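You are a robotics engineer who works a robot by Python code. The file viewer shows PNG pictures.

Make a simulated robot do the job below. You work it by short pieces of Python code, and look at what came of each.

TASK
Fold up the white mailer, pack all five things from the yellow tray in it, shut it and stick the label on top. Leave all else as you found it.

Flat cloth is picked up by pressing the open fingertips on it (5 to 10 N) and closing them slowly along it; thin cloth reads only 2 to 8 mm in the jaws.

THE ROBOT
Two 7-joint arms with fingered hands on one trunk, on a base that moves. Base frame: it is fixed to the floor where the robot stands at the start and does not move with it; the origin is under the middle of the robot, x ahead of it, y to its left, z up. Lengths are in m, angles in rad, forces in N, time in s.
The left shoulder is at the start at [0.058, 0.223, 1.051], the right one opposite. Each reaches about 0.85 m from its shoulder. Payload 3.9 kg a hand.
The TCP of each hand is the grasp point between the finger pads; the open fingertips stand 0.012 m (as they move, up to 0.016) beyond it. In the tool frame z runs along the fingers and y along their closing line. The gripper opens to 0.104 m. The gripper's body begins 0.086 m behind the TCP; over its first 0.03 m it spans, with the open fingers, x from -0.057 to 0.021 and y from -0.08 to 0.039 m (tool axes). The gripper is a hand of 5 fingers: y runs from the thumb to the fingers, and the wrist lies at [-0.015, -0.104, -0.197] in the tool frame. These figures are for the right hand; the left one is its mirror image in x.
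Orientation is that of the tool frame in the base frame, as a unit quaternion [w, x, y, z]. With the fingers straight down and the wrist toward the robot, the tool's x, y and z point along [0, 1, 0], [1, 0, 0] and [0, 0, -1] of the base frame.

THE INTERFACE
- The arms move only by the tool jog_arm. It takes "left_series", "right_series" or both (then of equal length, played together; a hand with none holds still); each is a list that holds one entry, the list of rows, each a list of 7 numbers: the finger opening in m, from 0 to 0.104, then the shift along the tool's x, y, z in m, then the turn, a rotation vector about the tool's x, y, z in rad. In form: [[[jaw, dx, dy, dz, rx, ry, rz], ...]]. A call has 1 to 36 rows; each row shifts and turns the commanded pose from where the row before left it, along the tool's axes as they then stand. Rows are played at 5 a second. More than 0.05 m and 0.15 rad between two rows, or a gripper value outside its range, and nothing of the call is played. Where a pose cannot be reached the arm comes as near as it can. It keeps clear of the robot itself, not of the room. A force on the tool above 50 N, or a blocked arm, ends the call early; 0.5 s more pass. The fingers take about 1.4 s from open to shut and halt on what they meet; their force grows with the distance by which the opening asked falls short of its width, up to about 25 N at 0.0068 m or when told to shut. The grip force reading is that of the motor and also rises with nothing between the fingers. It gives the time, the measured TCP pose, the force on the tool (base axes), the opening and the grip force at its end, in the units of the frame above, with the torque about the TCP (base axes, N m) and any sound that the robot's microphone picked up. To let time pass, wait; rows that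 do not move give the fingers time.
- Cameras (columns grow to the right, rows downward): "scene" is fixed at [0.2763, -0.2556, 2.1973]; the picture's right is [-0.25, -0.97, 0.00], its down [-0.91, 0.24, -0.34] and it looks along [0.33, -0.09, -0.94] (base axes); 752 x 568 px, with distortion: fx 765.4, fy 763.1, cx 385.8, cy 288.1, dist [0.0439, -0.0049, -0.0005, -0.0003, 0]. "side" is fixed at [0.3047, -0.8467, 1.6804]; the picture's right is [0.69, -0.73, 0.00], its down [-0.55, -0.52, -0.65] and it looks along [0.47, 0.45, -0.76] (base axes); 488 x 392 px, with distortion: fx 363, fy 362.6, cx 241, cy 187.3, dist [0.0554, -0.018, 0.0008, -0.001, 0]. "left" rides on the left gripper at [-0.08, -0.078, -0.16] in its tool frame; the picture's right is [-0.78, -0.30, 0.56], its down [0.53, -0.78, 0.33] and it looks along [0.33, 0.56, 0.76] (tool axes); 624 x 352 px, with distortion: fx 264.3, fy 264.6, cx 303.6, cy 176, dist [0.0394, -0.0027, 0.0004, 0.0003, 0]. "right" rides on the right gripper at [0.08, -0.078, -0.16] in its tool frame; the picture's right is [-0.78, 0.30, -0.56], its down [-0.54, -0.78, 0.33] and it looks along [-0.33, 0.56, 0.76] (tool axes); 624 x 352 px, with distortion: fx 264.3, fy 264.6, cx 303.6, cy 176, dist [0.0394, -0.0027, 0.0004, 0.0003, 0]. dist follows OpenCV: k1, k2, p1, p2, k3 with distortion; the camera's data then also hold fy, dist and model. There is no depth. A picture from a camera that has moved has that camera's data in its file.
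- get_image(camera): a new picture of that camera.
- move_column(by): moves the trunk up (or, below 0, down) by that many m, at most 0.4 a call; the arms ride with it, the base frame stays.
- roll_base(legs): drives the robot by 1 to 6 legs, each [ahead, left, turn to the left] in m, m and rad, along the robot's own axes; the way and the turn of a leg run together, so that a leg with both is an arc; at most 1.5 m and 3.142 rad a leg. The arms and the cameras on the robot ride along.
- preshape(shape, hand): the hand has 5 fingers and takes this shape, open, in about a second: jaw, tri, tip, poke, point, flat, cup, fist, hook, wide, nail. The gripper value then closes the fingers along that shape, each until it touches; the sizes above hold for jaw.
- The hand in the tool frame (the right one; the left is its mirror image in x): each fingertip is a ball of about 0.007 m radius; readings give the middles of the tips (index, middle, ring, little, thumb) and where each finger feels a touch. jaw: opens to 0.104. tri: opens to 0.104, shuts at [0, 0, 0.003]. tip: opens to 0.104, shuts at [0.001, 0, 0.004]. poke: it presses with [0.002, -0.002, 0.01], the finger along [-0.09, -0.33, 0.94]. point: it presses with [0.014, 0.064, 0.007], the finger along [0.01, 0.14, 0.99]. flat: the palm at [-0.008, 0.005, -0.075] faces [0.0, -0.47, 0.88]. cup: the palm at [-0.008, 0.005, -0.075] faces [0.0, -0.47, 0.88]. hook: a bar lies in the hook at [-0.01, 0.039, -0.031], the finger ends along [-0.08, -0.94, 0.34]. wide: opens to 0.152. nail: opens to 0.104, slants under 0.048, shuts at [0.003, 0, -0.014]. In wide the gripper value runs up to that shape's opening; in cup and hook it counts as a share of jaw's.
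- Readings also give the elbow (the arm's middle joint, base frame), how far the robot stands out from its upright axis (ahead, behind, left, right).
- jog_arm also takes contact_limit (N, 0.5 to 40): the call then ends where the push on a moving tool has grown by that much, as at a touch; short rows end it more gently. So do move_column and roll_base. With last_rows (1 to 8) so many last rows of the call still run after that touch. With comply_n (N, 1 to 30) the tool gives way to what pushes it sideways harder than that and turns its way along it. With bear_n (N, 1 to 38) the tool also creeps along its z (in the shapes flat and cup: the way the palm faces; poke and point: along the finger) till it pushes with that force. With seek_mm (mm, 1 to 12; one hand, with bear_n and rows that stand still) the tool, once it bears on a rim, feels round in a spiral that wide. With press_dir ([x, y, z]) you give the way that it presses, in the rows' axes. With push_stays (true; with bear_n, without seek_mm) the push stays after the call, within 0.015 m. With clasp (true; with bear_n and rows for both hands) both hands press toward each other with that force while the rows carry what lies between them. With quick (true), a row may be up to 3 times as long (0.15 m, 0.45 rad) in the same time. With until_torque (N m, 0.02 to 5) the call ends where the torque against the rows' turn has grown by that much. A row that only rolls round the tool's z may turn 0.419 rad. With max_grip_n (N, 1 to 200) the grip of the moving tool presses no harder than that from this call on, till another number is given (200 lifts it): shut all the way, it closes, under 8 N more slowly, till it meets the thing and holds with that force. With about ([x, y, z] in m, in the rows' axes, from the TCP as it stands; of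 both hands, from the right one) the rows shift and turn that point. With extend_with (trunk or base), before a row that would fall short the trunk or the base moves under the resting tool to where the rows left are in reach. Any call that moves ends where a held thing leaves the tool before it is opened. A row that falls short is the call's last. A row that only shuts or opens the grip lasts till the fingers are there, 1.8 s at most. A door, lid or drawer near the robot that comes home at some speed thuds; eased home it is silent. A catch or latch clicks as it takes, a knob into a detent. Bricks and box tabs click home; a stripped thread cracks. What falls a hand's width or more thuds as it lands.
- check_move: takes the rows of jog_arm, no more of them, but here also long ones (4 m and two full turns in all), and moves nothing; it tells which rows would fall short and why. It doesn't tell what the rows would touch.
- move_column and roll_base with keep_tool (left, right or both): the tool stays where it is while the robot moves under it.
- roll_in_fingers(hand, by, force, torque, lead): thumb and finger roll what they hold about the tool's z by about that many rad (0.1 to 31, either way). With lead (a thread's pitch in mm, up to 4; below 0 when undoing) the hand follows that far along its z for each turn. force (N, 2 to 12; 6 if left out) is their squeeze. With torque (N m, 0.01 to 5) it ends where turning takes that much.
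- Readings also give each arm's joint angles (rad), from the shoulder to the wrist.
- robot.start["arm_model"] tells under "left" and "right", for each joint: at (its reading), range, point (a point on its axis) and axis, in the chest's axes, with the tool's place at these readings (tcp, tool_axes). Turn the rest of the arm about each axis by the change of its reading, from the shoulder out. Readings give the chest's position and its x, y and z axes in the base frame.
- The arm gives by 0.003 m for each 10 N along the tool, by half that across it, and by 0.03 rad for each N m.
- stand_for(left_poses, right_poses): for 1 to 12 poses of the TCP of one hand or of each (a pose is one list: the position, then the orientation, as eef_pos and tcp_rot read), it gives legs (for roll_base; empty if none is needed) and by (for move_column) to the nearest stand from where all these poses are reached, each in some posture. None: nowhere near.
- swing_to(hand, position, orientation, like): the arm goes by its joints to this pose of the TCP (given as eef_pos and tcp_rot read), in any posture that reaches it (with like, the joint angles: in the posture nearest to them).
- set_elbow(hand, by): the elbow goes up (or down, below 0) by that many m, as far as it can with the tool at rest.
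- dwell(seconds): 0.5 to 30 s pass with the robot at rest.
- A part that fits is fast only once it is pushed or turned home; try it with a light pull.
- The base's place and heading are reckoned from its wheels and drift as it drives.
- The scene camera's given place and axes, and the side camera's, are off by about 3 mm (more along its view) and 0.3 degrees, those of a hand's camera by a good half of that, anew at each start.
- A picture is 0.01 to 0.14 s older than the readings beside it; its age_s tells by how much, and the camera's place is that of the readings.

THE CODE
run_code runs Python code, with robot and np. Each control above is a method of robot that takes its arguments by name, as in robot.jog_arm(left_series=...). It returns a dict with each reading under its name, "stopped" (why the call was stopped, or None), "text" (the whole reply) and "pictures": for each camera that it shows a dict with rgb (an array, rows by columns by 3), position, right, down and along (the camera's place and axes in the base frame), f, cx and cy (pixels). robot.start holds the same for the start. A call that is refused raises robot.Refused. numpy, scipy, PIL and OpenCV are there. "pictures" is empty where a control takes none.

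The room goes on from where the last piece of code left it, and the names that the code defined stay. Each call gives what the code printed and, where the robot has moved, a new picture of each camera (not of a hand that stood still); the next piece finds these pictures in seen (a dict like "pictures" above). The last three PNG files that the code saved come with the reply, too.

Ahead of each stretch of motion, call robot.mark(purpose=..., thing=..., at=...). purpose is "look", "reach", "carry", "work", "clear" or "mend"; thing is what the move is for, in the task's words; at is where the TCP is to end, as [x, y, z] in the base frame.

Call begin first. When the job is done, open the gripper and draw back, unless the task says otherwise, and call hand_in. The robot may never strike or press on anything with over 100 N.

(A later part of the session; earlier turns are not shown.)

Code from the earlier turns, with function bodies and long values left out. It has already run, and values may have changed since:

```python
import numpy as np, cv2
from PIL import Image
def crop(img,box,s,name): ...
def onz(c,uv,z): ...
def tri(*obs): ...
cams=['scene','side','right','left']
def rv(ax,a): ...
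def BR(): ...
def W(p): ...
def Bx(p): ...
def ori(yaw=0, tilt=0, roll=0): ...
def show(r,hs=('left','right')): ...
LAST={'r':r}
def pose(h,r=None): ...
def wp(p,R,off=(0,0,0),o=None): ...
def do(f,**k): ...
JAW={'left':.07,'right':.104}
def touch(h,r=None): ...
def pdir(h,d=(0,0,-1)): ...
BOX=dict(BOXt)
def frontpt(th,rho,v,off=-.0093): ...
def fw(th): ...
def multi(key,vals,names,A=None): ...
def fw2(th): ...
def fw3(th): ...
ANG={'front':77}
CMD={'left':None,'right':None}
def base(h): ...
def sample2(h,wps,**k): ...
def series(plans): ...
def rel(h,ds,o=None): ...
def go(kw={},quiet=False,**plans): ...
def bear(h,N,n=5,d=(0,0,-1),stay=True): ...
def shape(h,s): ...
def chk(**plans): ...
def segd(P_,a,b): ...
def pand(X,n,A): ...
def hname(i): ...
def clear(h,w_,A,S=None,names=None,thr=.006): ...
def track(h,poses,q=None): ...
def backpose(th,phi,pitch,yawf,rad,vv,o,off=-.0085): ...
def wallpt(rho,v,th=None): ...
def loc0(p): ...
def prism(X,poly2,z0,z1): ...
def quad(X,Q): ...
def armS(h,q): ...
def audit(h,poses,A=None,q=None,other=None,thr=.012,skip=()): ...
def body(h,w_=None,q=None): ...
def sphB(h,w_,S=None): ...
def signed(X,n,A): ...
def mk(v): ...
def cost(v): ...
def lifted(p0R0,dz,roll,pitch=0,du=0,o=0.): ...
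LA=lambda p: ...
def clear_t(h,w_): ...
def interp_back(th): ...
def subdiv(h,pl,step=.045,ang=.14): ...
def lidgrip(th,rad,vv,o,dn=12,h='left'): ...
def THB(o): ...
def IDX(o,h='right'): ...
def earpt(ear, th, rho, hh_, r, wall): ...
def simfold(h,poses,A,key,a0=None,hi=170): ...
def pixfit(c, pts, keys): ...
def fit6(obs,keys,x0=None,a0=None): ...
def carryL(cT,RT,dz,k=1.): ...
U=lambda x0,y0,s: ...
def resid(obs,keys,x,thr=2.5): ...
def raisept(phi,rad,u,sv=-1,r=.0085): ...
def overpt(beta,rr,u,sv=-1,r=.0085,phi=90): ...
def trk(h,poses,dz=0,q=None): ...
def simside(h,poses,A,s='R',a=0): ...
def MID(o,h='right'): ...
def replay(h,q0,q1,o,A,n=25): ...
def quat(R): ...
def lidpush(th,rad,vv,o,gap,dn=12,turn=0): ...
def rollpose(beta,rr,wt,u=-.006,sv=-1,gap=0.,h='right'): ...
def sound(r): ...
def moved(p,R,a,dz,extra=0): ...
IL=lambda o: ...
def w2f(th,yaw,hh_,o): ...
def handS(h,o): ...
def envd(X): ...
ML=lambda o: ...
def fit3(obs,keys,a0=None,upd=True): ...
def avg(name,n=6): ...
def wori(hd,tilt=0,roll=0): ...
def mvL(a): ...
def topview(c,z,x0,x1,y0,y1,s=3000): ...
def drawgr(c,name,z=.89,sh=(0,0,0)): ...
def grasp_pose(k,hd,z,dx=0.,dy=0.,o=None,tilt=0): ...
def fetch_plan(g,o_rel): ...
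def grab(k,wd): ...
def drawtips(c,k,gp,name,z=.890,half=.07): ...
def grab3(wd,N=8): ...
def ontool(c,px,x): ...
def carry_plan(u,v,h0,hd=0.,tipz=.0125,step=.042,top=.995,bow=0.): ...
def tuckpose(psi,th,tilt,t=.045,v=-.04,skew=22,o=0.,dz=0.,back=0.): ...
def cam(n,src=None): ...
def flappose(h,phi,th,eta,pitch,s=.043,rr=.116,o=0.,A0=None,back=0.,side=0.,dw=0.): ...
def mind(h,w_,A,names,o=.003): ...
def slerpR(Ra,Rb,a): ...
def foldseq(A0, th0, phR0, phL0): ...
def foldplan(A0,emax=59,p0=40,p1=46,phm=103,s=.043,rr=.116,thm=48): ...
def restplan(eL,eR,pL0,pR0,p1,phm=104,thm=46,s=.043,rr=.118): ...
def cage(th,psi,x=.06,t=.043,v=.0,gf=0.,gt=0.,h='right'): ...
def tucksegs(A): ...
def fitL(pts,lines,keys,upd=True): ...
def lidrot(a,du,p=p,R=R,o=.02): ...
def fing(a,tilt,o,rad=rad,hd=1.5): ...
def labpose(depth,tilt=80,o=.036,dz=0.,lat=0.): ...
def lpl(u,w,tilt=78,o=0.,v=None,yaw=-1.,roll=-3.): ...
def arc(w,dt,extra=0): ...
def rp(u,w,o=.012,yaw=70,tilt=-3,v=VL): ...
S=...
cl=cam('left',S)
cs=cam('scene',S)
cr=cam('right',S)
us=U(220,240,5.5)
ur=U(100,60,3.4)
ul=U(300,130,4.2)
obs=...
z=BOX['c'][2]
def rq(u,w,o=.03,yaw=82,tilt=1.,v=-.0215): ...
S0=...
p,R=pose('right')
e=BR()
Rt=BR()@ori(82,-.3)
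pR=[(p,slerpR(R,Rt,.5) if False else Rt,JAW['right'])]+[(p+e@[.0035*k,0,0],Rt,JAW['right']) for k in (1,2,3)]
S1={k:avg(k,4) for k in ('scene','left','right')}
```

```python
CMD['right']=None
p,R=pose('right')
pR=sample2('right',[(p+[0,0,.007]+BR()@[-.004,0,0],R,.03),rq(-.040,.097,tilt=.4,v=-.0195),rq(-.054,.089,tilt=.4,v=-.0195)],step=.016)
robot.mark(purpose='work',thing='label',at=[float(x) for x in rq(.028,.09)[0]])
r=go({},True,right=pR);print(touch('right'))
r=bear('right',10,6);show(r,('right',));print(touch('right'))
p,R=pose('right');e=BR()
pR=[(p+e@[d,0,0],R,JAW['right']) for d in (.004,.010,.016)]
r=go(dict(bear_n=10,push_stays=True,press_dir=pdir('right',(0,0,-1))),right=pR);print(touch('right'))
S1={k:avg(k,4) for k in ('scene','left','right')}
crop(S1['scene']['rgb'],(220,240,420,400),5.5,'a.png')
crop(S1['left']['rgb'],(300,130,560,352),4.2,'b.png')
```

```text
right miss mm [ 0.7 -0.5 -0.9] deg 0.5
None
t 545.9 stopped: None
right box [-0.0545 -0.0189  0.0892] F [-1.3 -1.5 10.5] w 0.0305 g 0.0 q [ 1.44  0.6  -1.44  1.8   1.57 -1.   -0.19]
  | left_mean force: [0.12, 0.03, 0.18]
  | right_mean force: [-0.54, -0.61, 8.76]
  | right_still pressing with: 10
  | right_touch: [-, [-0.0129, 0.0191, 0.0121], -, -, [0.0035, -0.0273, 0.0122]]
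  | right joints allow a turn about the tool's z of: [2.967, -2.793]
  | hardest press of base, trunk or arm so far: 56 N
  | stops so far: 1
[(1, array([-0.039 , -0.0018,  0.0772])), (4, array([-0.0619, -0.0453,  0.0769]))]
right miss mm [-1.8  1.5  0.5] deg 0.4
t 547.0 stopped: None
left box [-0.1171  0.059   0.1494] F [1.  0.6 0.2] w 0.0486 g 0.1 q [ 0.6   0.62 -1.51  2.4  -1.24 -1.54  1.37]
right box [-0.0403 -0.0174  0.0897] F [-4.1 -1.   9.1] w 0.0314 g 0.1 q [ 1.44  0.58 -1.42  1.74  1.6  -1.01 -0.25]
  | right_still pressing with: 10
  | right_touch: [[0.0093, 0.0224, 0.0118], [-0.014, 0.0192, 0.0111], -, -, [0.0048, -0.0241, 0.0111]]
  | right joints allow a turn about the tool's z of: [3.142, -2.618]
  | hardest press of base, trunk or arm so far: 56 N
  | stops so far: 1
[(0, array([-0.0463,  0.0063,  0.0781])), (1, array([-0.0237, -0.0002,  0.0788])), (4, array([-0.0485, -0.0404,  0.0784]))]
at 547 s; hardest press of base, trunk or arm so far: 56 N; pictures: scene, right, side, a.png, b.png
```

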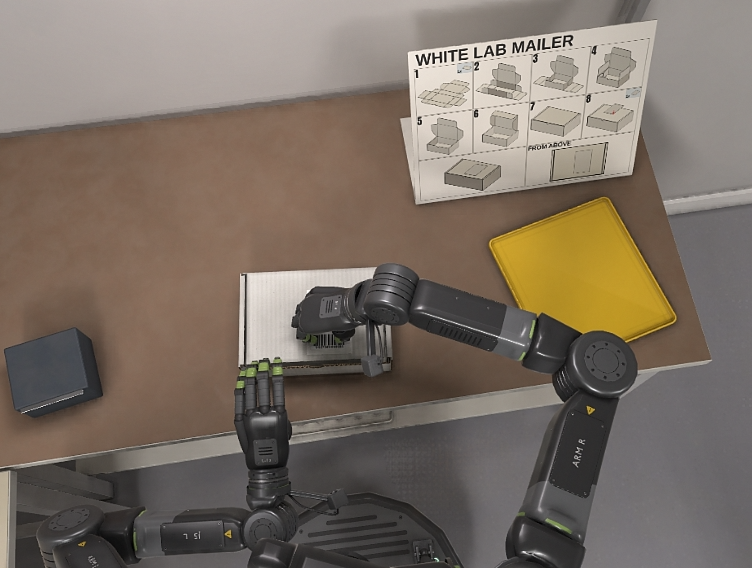

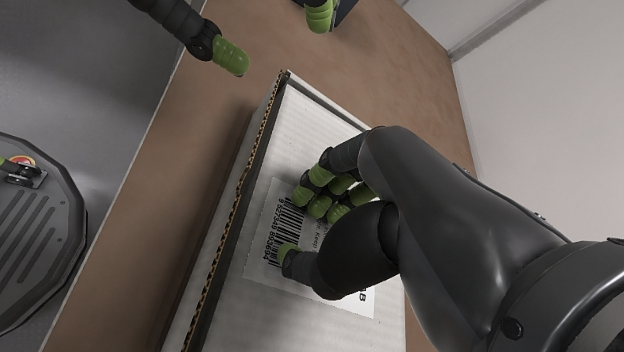

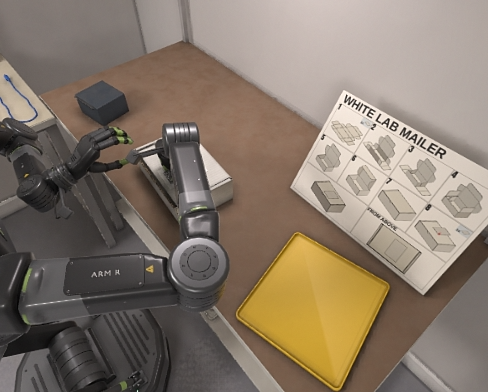

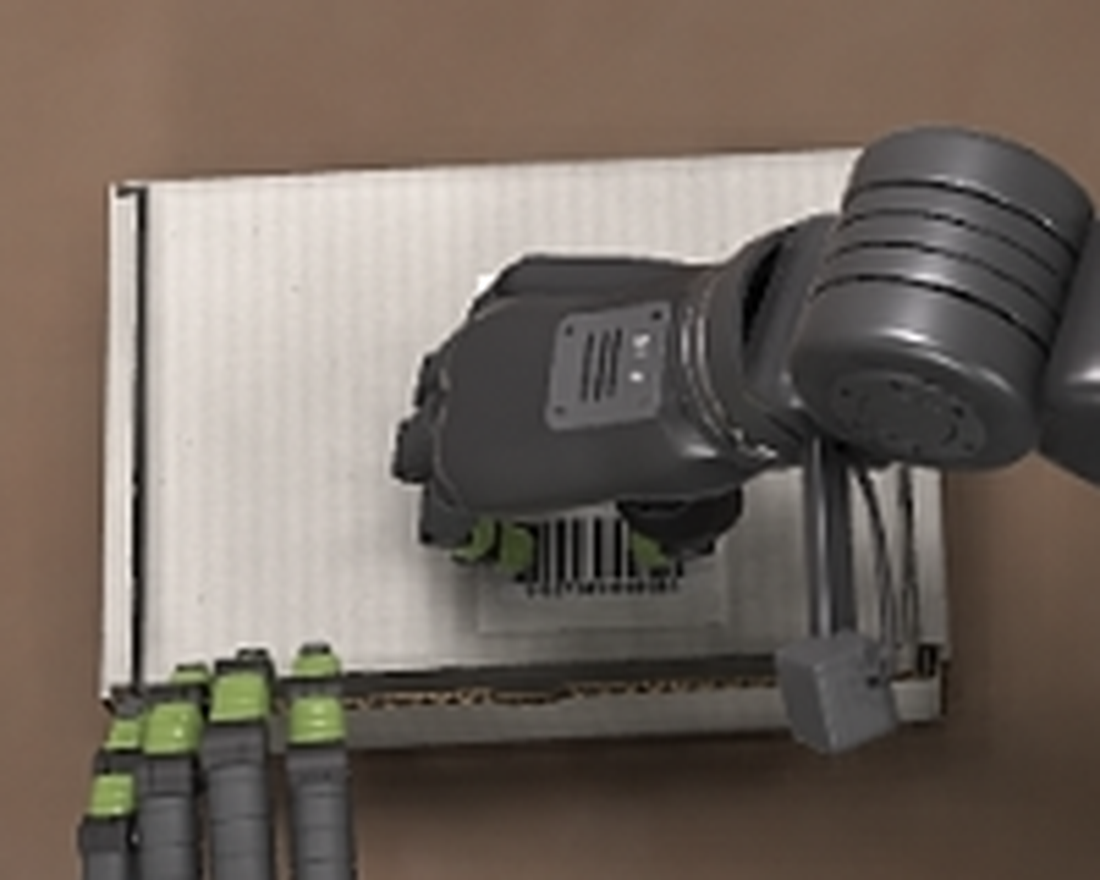

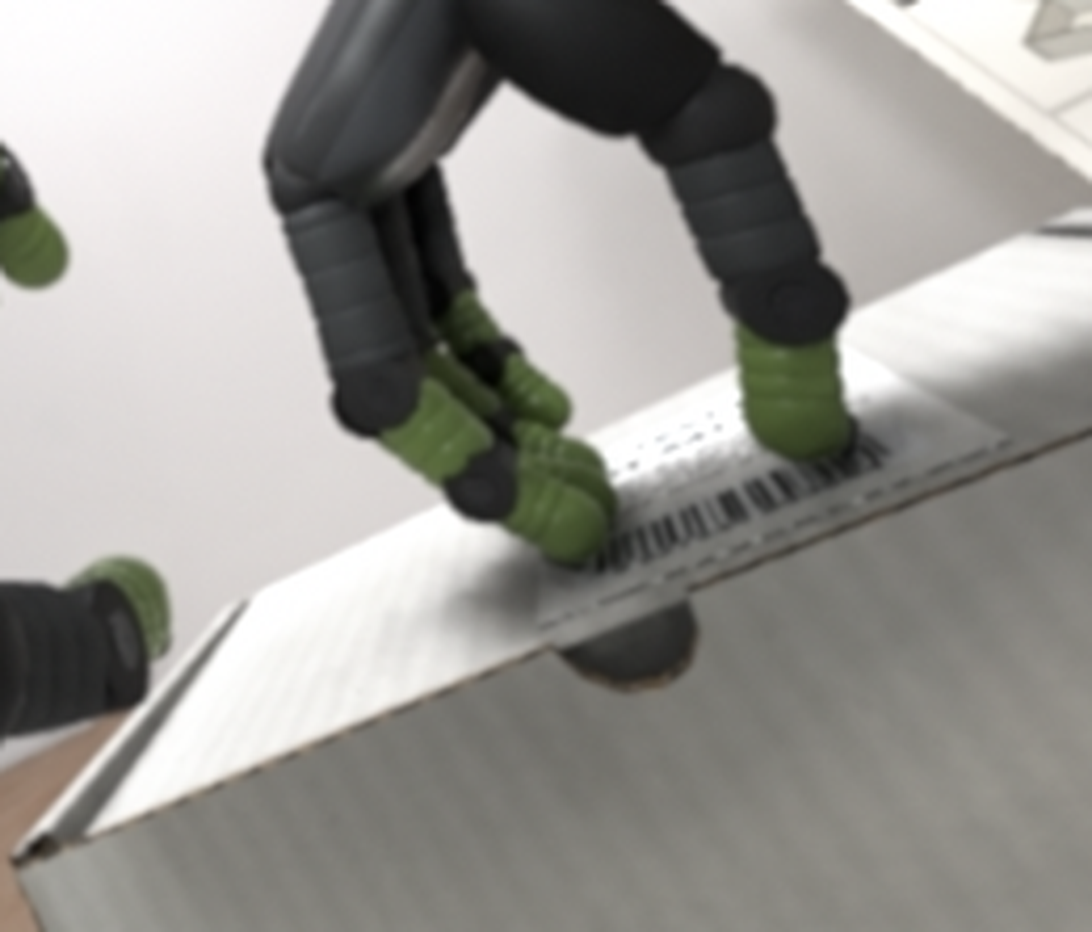

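```python
p,R=pose('right');e=BR()
ds=[.004,.011,.019,.027,.035,.043,.051,.059,.065,.069,.069,.069]
pR=[(p+e@[d,-.002*d/.069,0],R,JAW['right']) for d in ds]
r=go(dict(bear_n=10,push_stays=True,press_dir=pdir('right',(0,0,-1))),right=pR);print(touch('right'))
S1={k:avg(k,4) for k in ('scene','left','right')}
crop(S1['scene']['rgb'],(220,240,420,400),5.5,'a.png')
crop(S1['left']['rgb'],(300,130,560,352),4.2,'b.png')
crop(S1['right']['rgb'],(100,60,420,352),3.4,'c.png')
```

```text
right miss mm [0.1 0.8 3.5] deg 0.2
t 550.0 stopped: None
left box [-0.1189  0.0589  0.1484] F [0.1 0.5 0.7] w 0.0486 g 0.1 q [ 0.6   0.62 -1.51  2.4  -1.24 -1.54  1.37]
right box [ 0.0287 -0.0185  0.0932] F [-3.5  1.  10. ] w 0.0324 g 0.1 q [ 1.43  0.48 -1.37  1.43  1.7  -1.08 -0.48]
  | left_mean force: [0.21, -0.18, -0.32]
  | right_mean force: [-3.54, 2.52, 10.71]
  | right_still pressing with: 10
  | right_touch: [-, [-0.0138, 0.0201, 0.0118], -, -, [0.0025, -0.0301, 0.012]]
  | right joints allow a turn about the tool's z of: [3.491, -1.396]
  | hardest press of base, trunk or arm so far: 56 N
  | stops so far: 1
[(1, array([ 0.0453, -0.0005,  0.0816])), (4, array([ 0.0221, -0.0479,  0.0809]))]
at 550 s; hardest press of base, trunk or arm so far: 56 N; pictures: scene, right, side, a.png, b.png, c.png
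```

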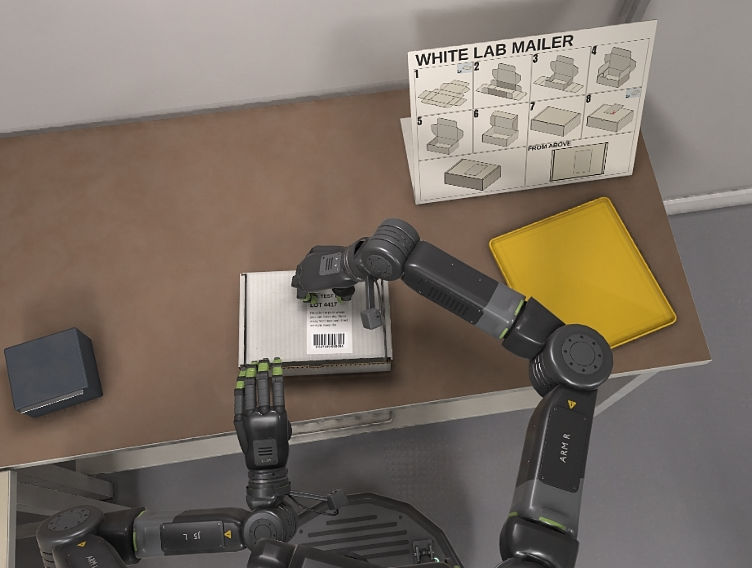

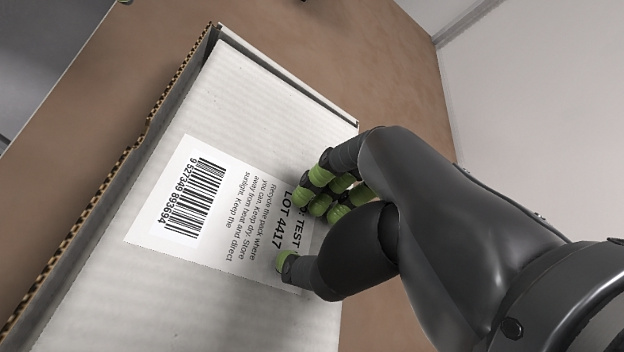

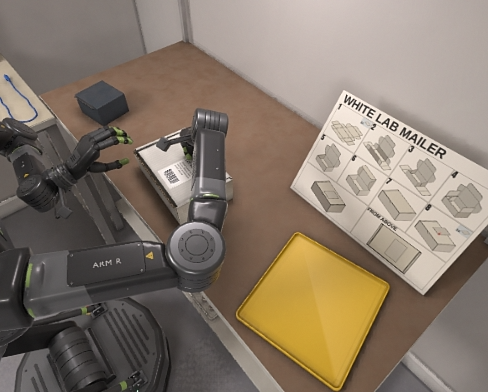

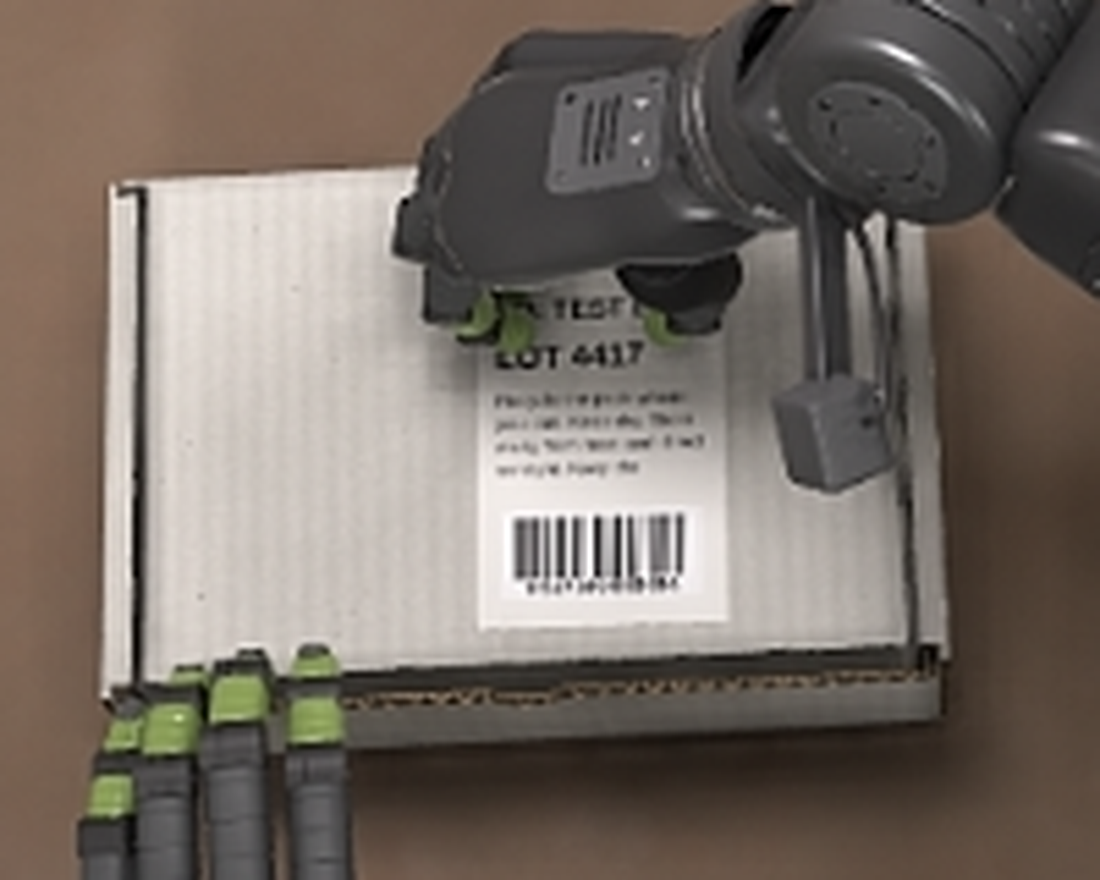

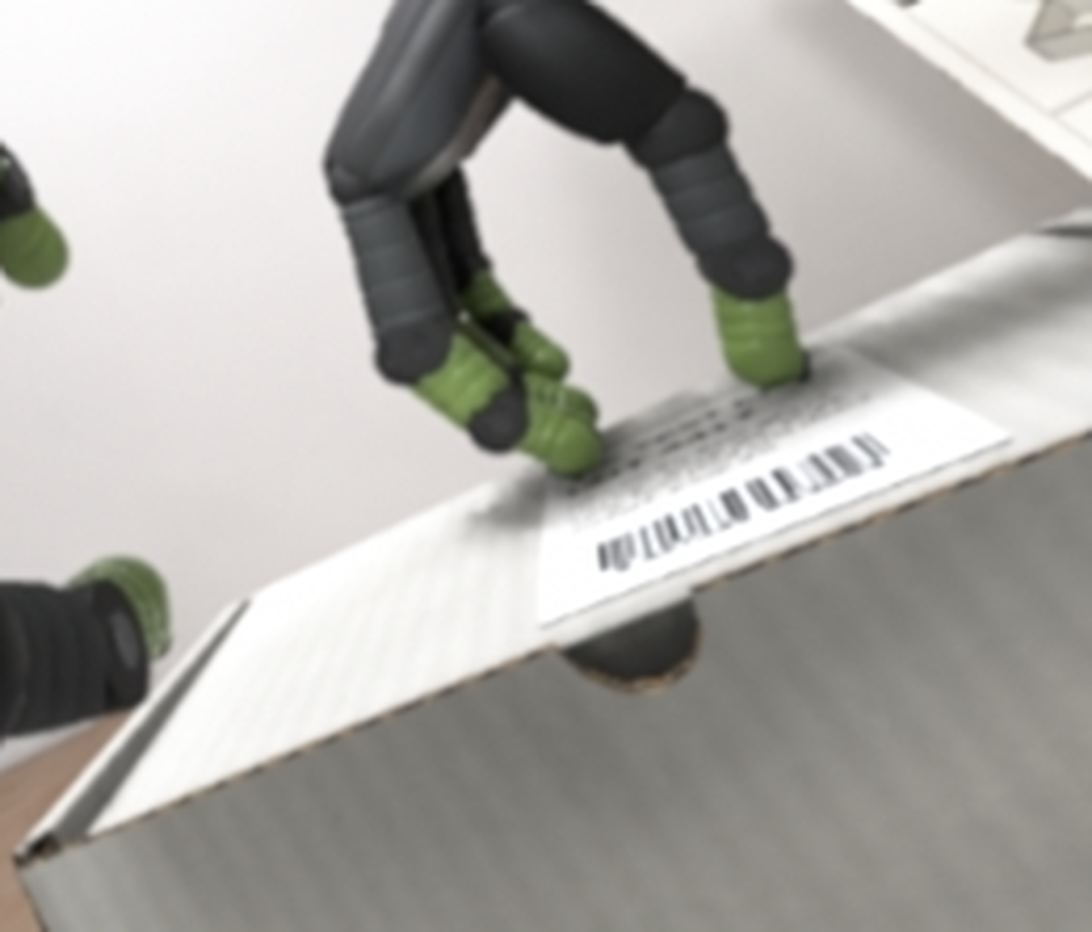

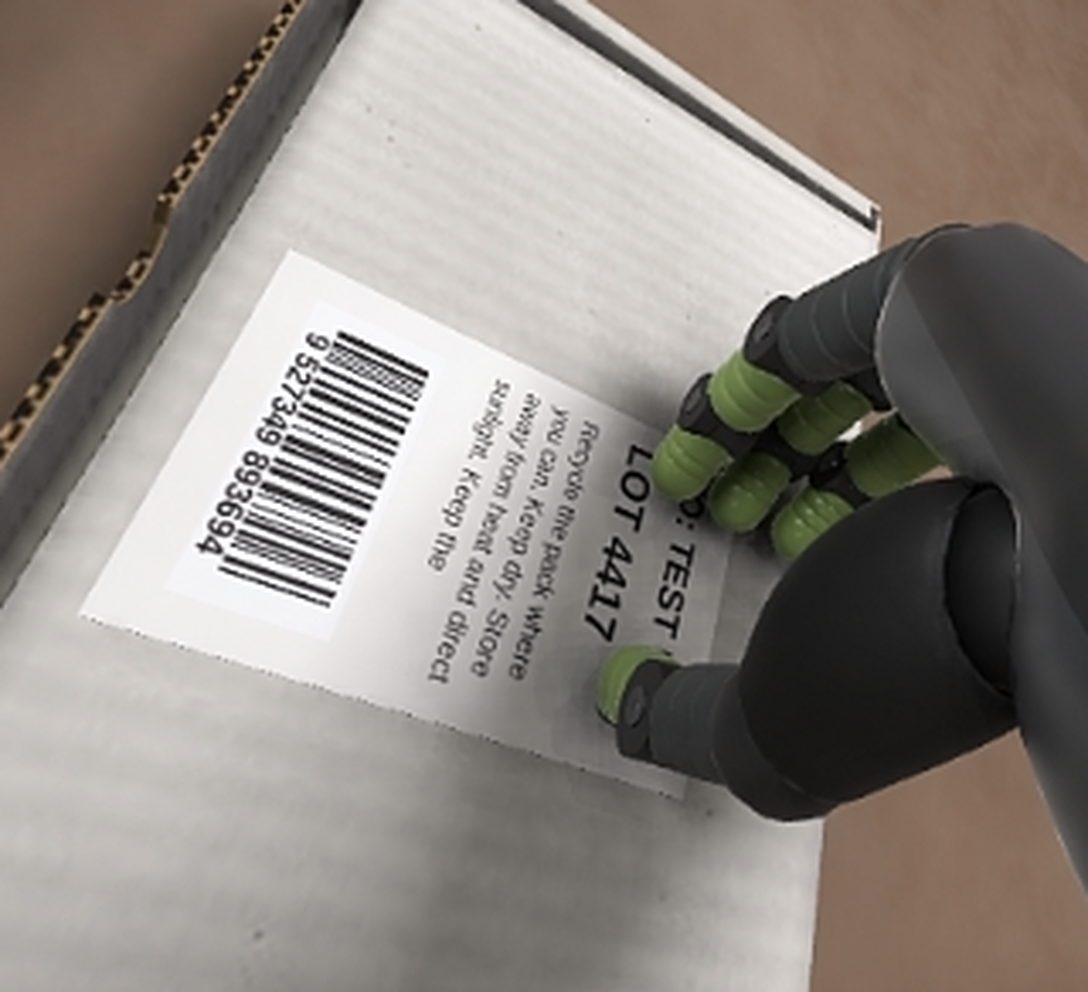

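```python
CMD['right']=None
p,R=pose('right');e=BR()
pR=sample2('right',[(p+[0,0,.016]+e@[-.002,0,0],R,.036),wp([.01,-.07,.165],ori(70,4),(0,0,0),.06),wp([-.04,-.165,.205],ori(55,8),(0,0,0),.085)],step=.025)
print(len(pR))
audit('right',pR,ANG,other=body('left'),thr=.03)
if chk(right=pR):
    robot.mark(purpose='clear',thing='white mailer',at=[float(x) for x in pR[-1][0]])
    r=go({},right=pR)
    S2={k:avg(k,6) for k in cams}
    crop(S2['scene']['rgb'],(220,240,420,400),5.5,'a.png')
    crop(S2['left']['rgb'],(300,130,560,352),4.2,'b.png')
```

```text
11
right ik err 0.000 margin 0.47 elbow z 0.25..0.27 {'back': '25mm row0 r0', 'lid': '9mm row0 m0'}
every row is in reach
right miss mm [ 1.1 -0.7 -2. ] deg 0.4
t 552.8 stopped: None
left box [-0.117   0.0569  0.1485] F [0.8 0.7 0.1] w 0.0486 g 0.1 q [ 0.6   0.62 -1.51  2.4  -1.24 -1.54  1.37]
right box [-0.0389 -0.1657  0.203 ] F [ 0.5  0.7 -1.1] w 0.087 g 0.0 q [ 1.54  1.07 -1.24  2.05  1.6  -1.06  0.11]
  | right joints allow a turn about the tool's z of: [3.142, -3.142]
  | hardest press of base, trunk or arm so far: 56 N
  | stops so far: 1
at 553 s; hardest press of base, trunk or arm so far: 56 N; pictures: scene, right, side, a.png, b.png
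```

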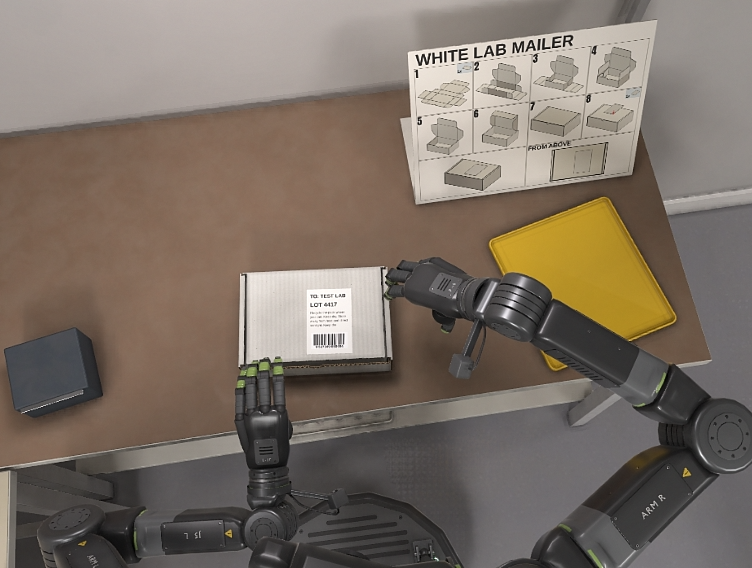

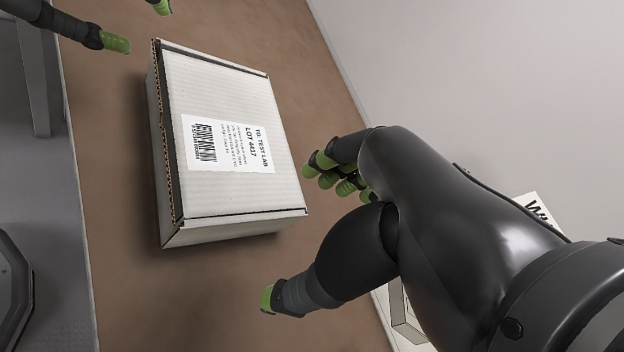

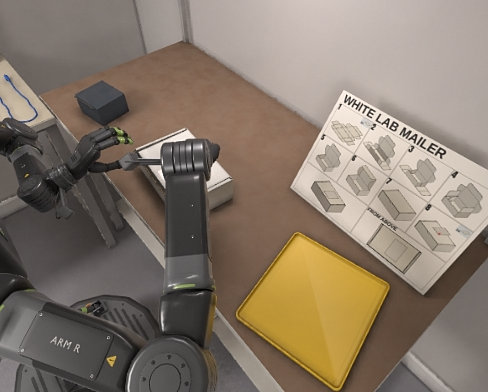

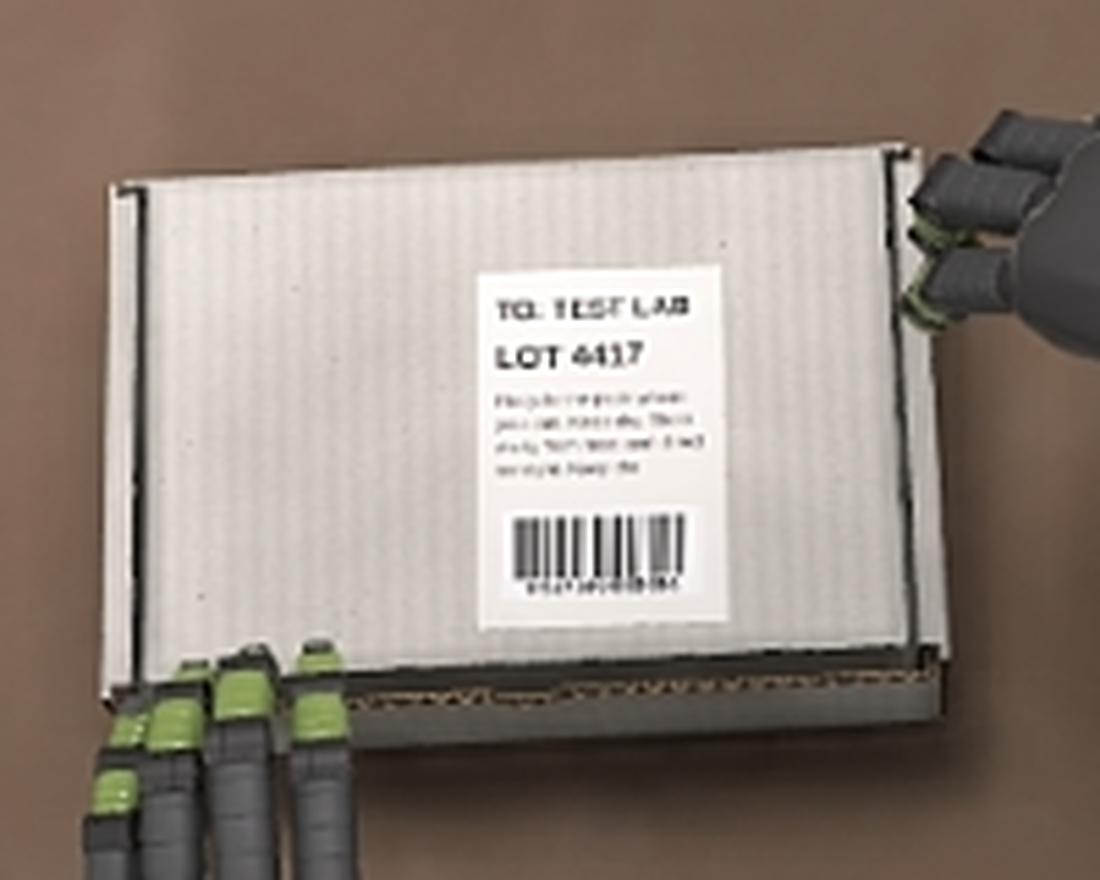

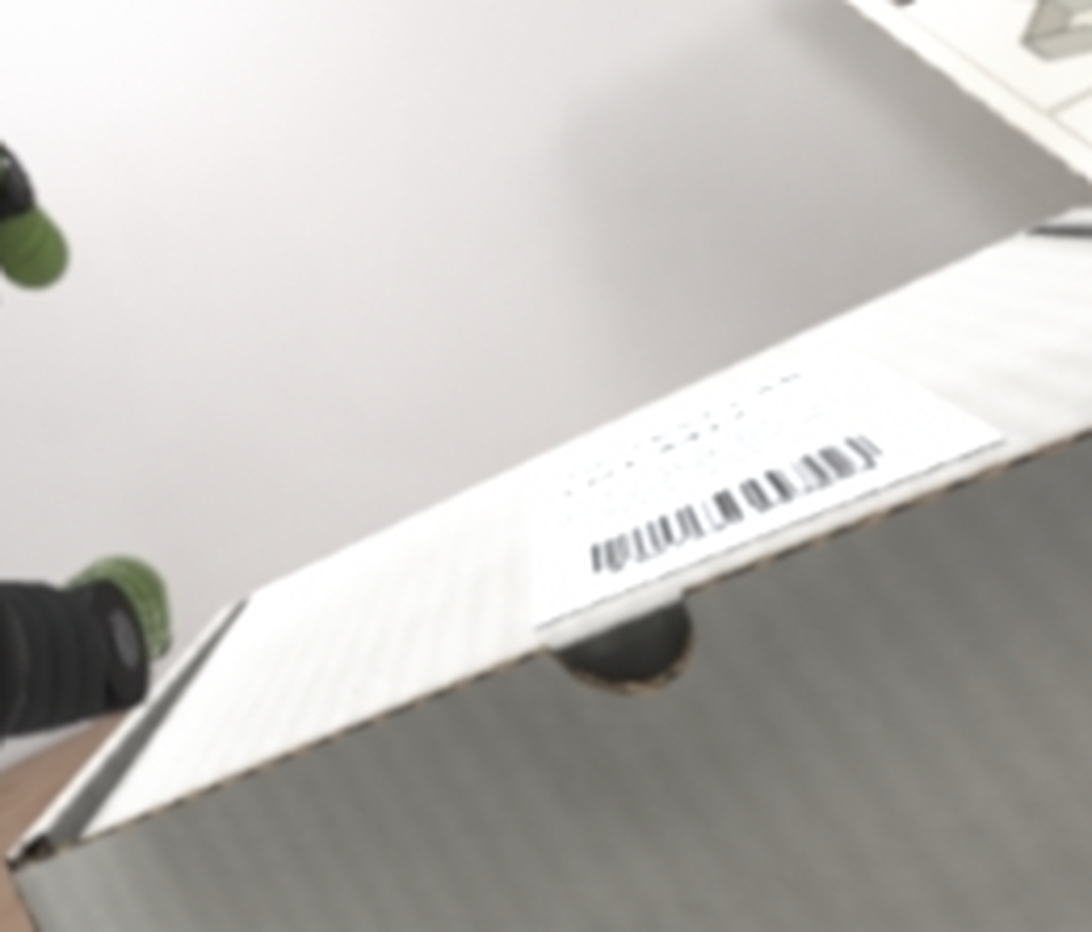

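```python
def reg(a,b,box):
    x0,y0,x1,y1=box
    f=lambda im:(lambda g:g/cv2.GaussianBlur(g,(0,0),4))(im['scene']['rgb'].astype(np.float32).mean(2))[y0:y1,x0:x1].copy()
    M=np.eye(2,3,dtype=np.float32)
    cc,M=cv2.findTransformECC(f(a),f(b),M,cv2.MOTION_TRANSLATION,(3,200,1e-6),None,3)
    return np.round(M[:,2],2),round(cc,2)
print('label',reg(S0,S2,(310,331,348,351)),'lid front edge',reg(S0,S2,(290,356,355,362)),'left wall',reg(S0,S2,(236,268,252,282)))
st=robot.start['pictures']
a=Image.fromarray(st['scene']['rgb']);b=Image.fromarray(S2['scene']['rgb'])
im=Image.new('RGB',(1504,568));im.paste(a,(0,0));im.paste(b,(752,0));im.save('a.png')
a=Image.fromarray(st['side']['rgb']);b=Image.fromarray(S2['side']['rgb'])
im=Image.new('RGB',(976,392));im.paste(a,(0,0));im.paste(b,(488,0));im.resize((1561,627),Image.LANCZOS).save('b.png')
crop(S2['right']['rgb'],(120,20,330,270),4.4,'c.png')
pL=sample2('left',[wp([-.135,.12,.185],ori(0,64),(0,0,0),.07),wp([-.135,.21,.225],ori(0,55),(0,0,0),.09)],step=.025)
audit('left',pL,ANG,other=body('right'),thr=.03);chk(left=pL)
```

```text
label (array([-0.06, -0.43], dtype=float32), 0.81) lid front edge (array([-0.89, -0.19], dtype=float32), 0.94) left wall (array([-0.02, -0.24], dtype=float32), 0.95)
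left ik err 0.164 margin 0.00 elbow z 0.04..0.23 {}
left hand would fall short: row 3, 4, 5, 6, 7, 8, 9 (row 3: joint 4 at its end (1 is at the shoulder); short by 0.023 m and 0.035 rad; the last pose is in reach with the trunk moved by -0.25 m; with extend_with the robot looks for a place from which the rows are in reach)
at 553 s; hardest press of base, trunk or arm so far: 56 N; pictures: scene, side, a.png, b.png, c.png
```

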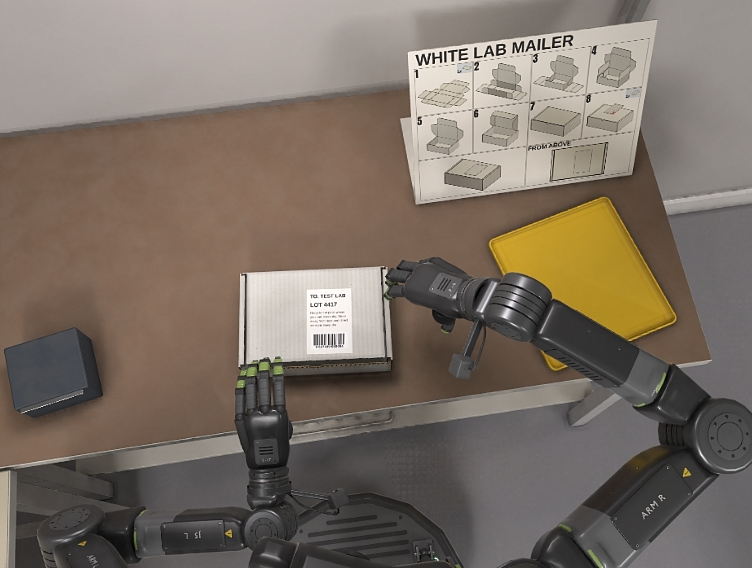

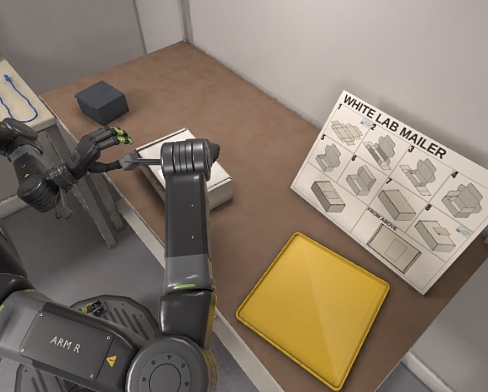

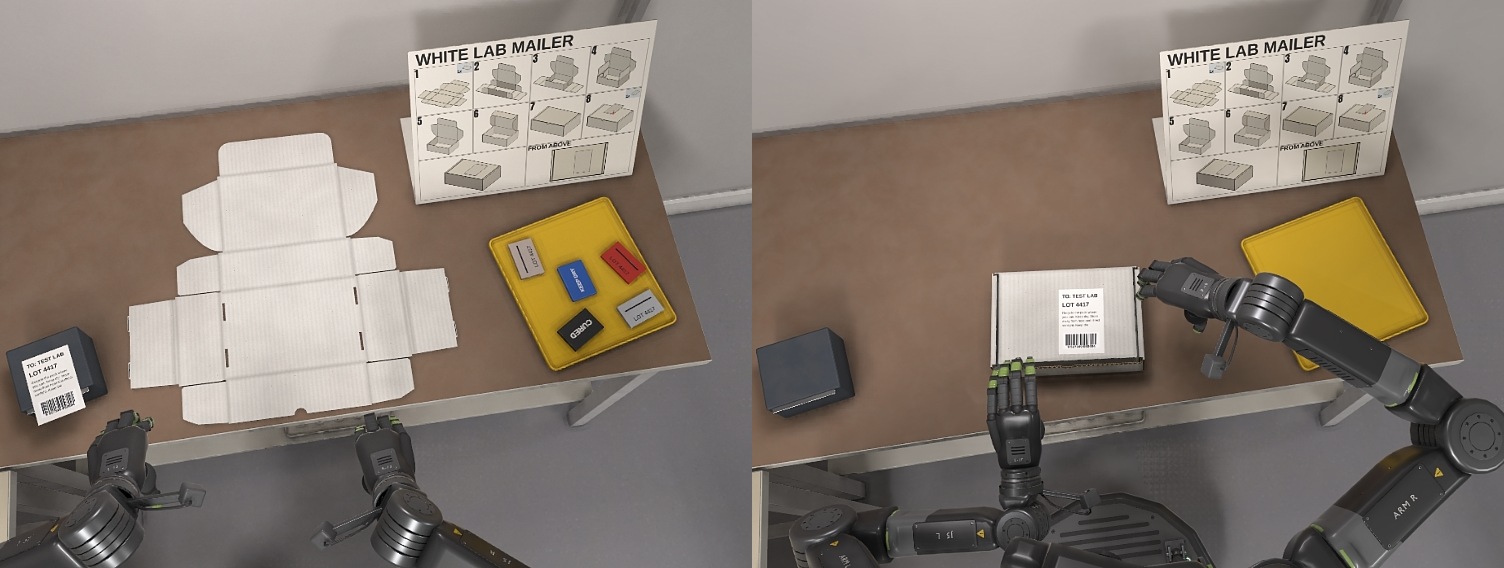

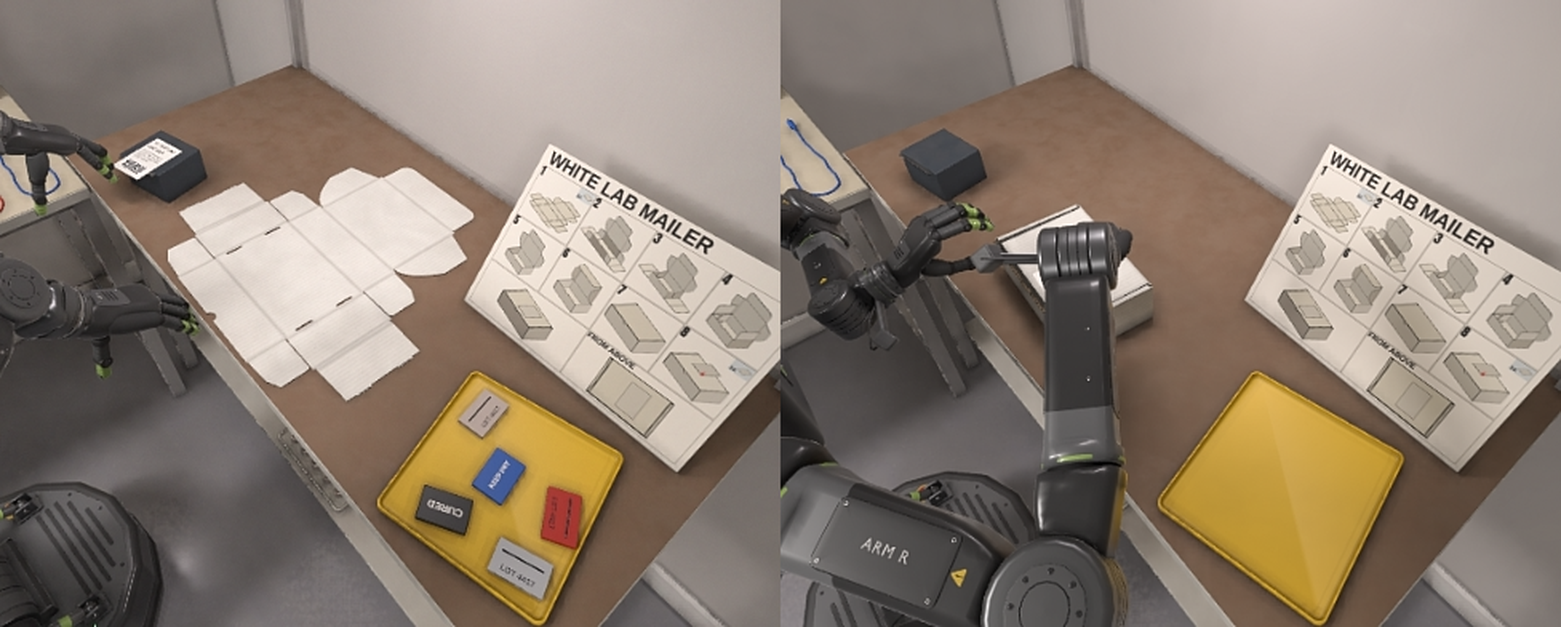

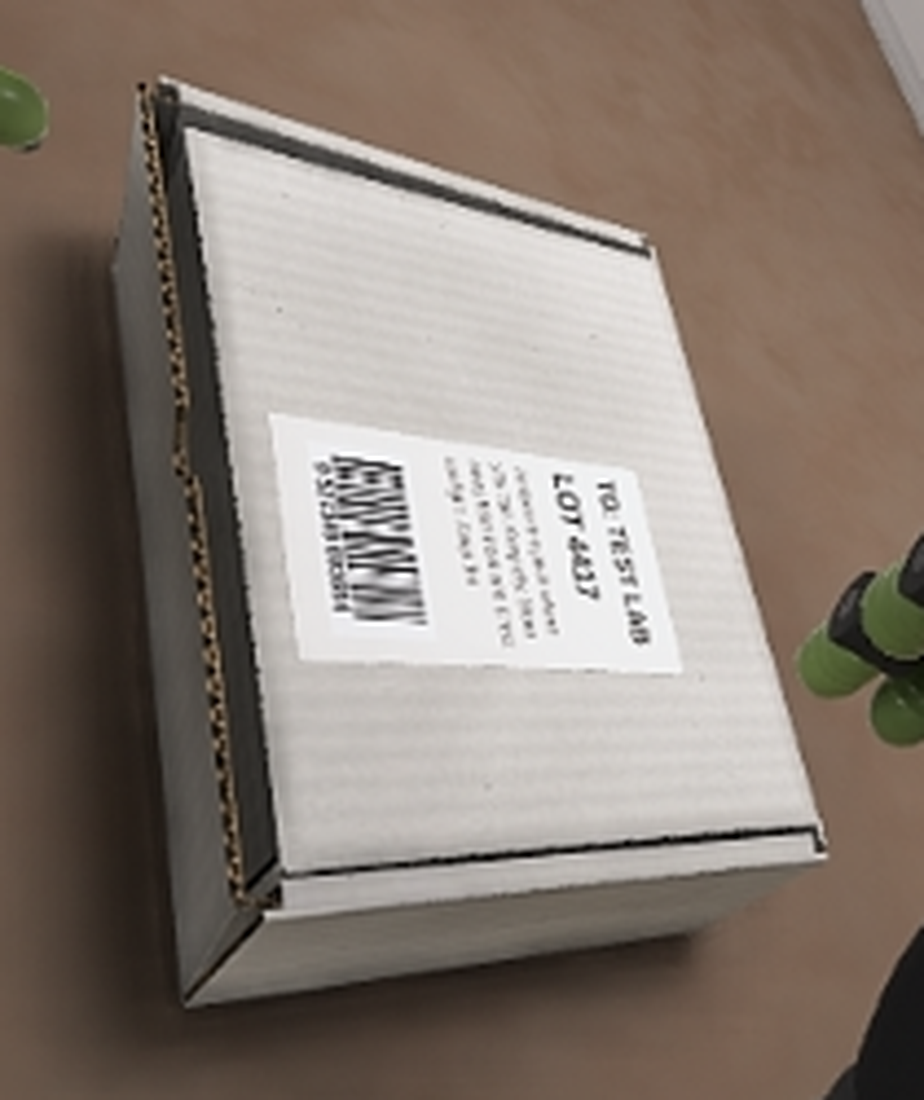

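```python
cr=cam('right',S2);cs=cam('scene',S2);cl=cam('left',S2)
ur=U(120,20,4.4);us=U(220,240,5.5)
for k,o in {'frontTopR':[(cr,ur(238,903)),(cs,us(929,671))],'wallFR':[(cr,ur(266,912)),(cs,us(951,659))],'lidFR':[(cr,ur(284,872)),(cs,us(909,646))],'footFR':[(cr,ur(187,1006)),(cs,us(941,718))]}.items():
    X,e_=tri(*o);print(k,np.round(Bx(X),4),np.round(np.array(e_)*1e3,1))
CMD['left']=None
pL=sample2('left',[wp([-.112,.14,.168],ori(3,78),(0,0,0),.065),wp([-.105,.28,.185],ori(8,82),(0,0,0),.085)],step=.03)
audit('left',pL,ANG,other=body('right'),thr=.04);print(len(pL));ok=chk(left=pL)
```

```text
frontTopR [-0.0884 -0.1211  0.0832] [0.6 0.6]
wallFR [-0.0878 -0.1276  0.0968] [0.2 0.2]
lidFR [-0.0798 -0.1155  0.0848] [0.3 0.3]
footFR [-0.0836 -0.1256  0.0079] [0.2 0.2]
left ik err 0.000 margin 0.08 elbow z 0.05..0.17 {'sidetab': '39mm row4 arm0'}
10
every row is in reach
at 553 s; hardest press of base, trunk or arm so far: 56 N; pictures: scene, side
```

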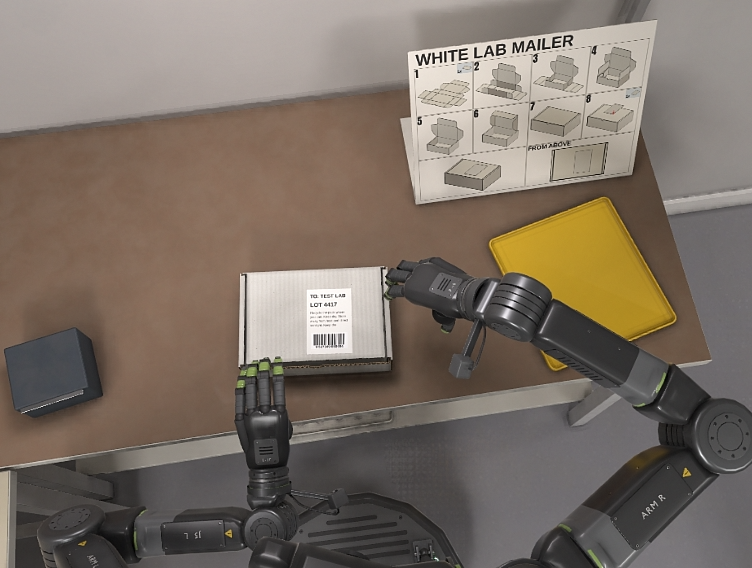

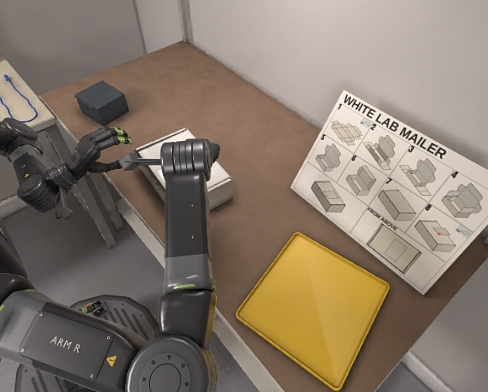

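```python
robot.mark(purpose='clear',thing='white mailer',at=[float(x) for x in pose('left')[0]+[0,0,.08]])
r=do('move_column',by=.08);show(r)
S3={k:avg(k,4) for k in cams}
crop(S3['scene']['rgb'],(200,220,440,400),4.6,'a.png')
crop(S3['left']['rgb'],(280,130,624,352),3.2,'b.png')
```

```text
t 554.4 stopped: None
left box [-0.1161  0.0579  0.2274] F [ 0.1 -0.4  0.6] w 0.0486 g 0.0 q [-0.05  0.39 -0.87  2.37 -1.37 -0.9   1.21]
right box [-0.0385 -0.1683  0.2816] F [-0.   0.7 -0.2] w 0.087 g 0.1 q [ 1.19  0.96 -0.83  2.02  1.48 -1.26  0.08]
  | hardest press of base, trunk or arm so far: 56 N
  | stops so far: 1
at 554 s; hardest press of base, trunk or arm so far: 56 N; pictures: scene, right, left, side, a.png, b.png
```

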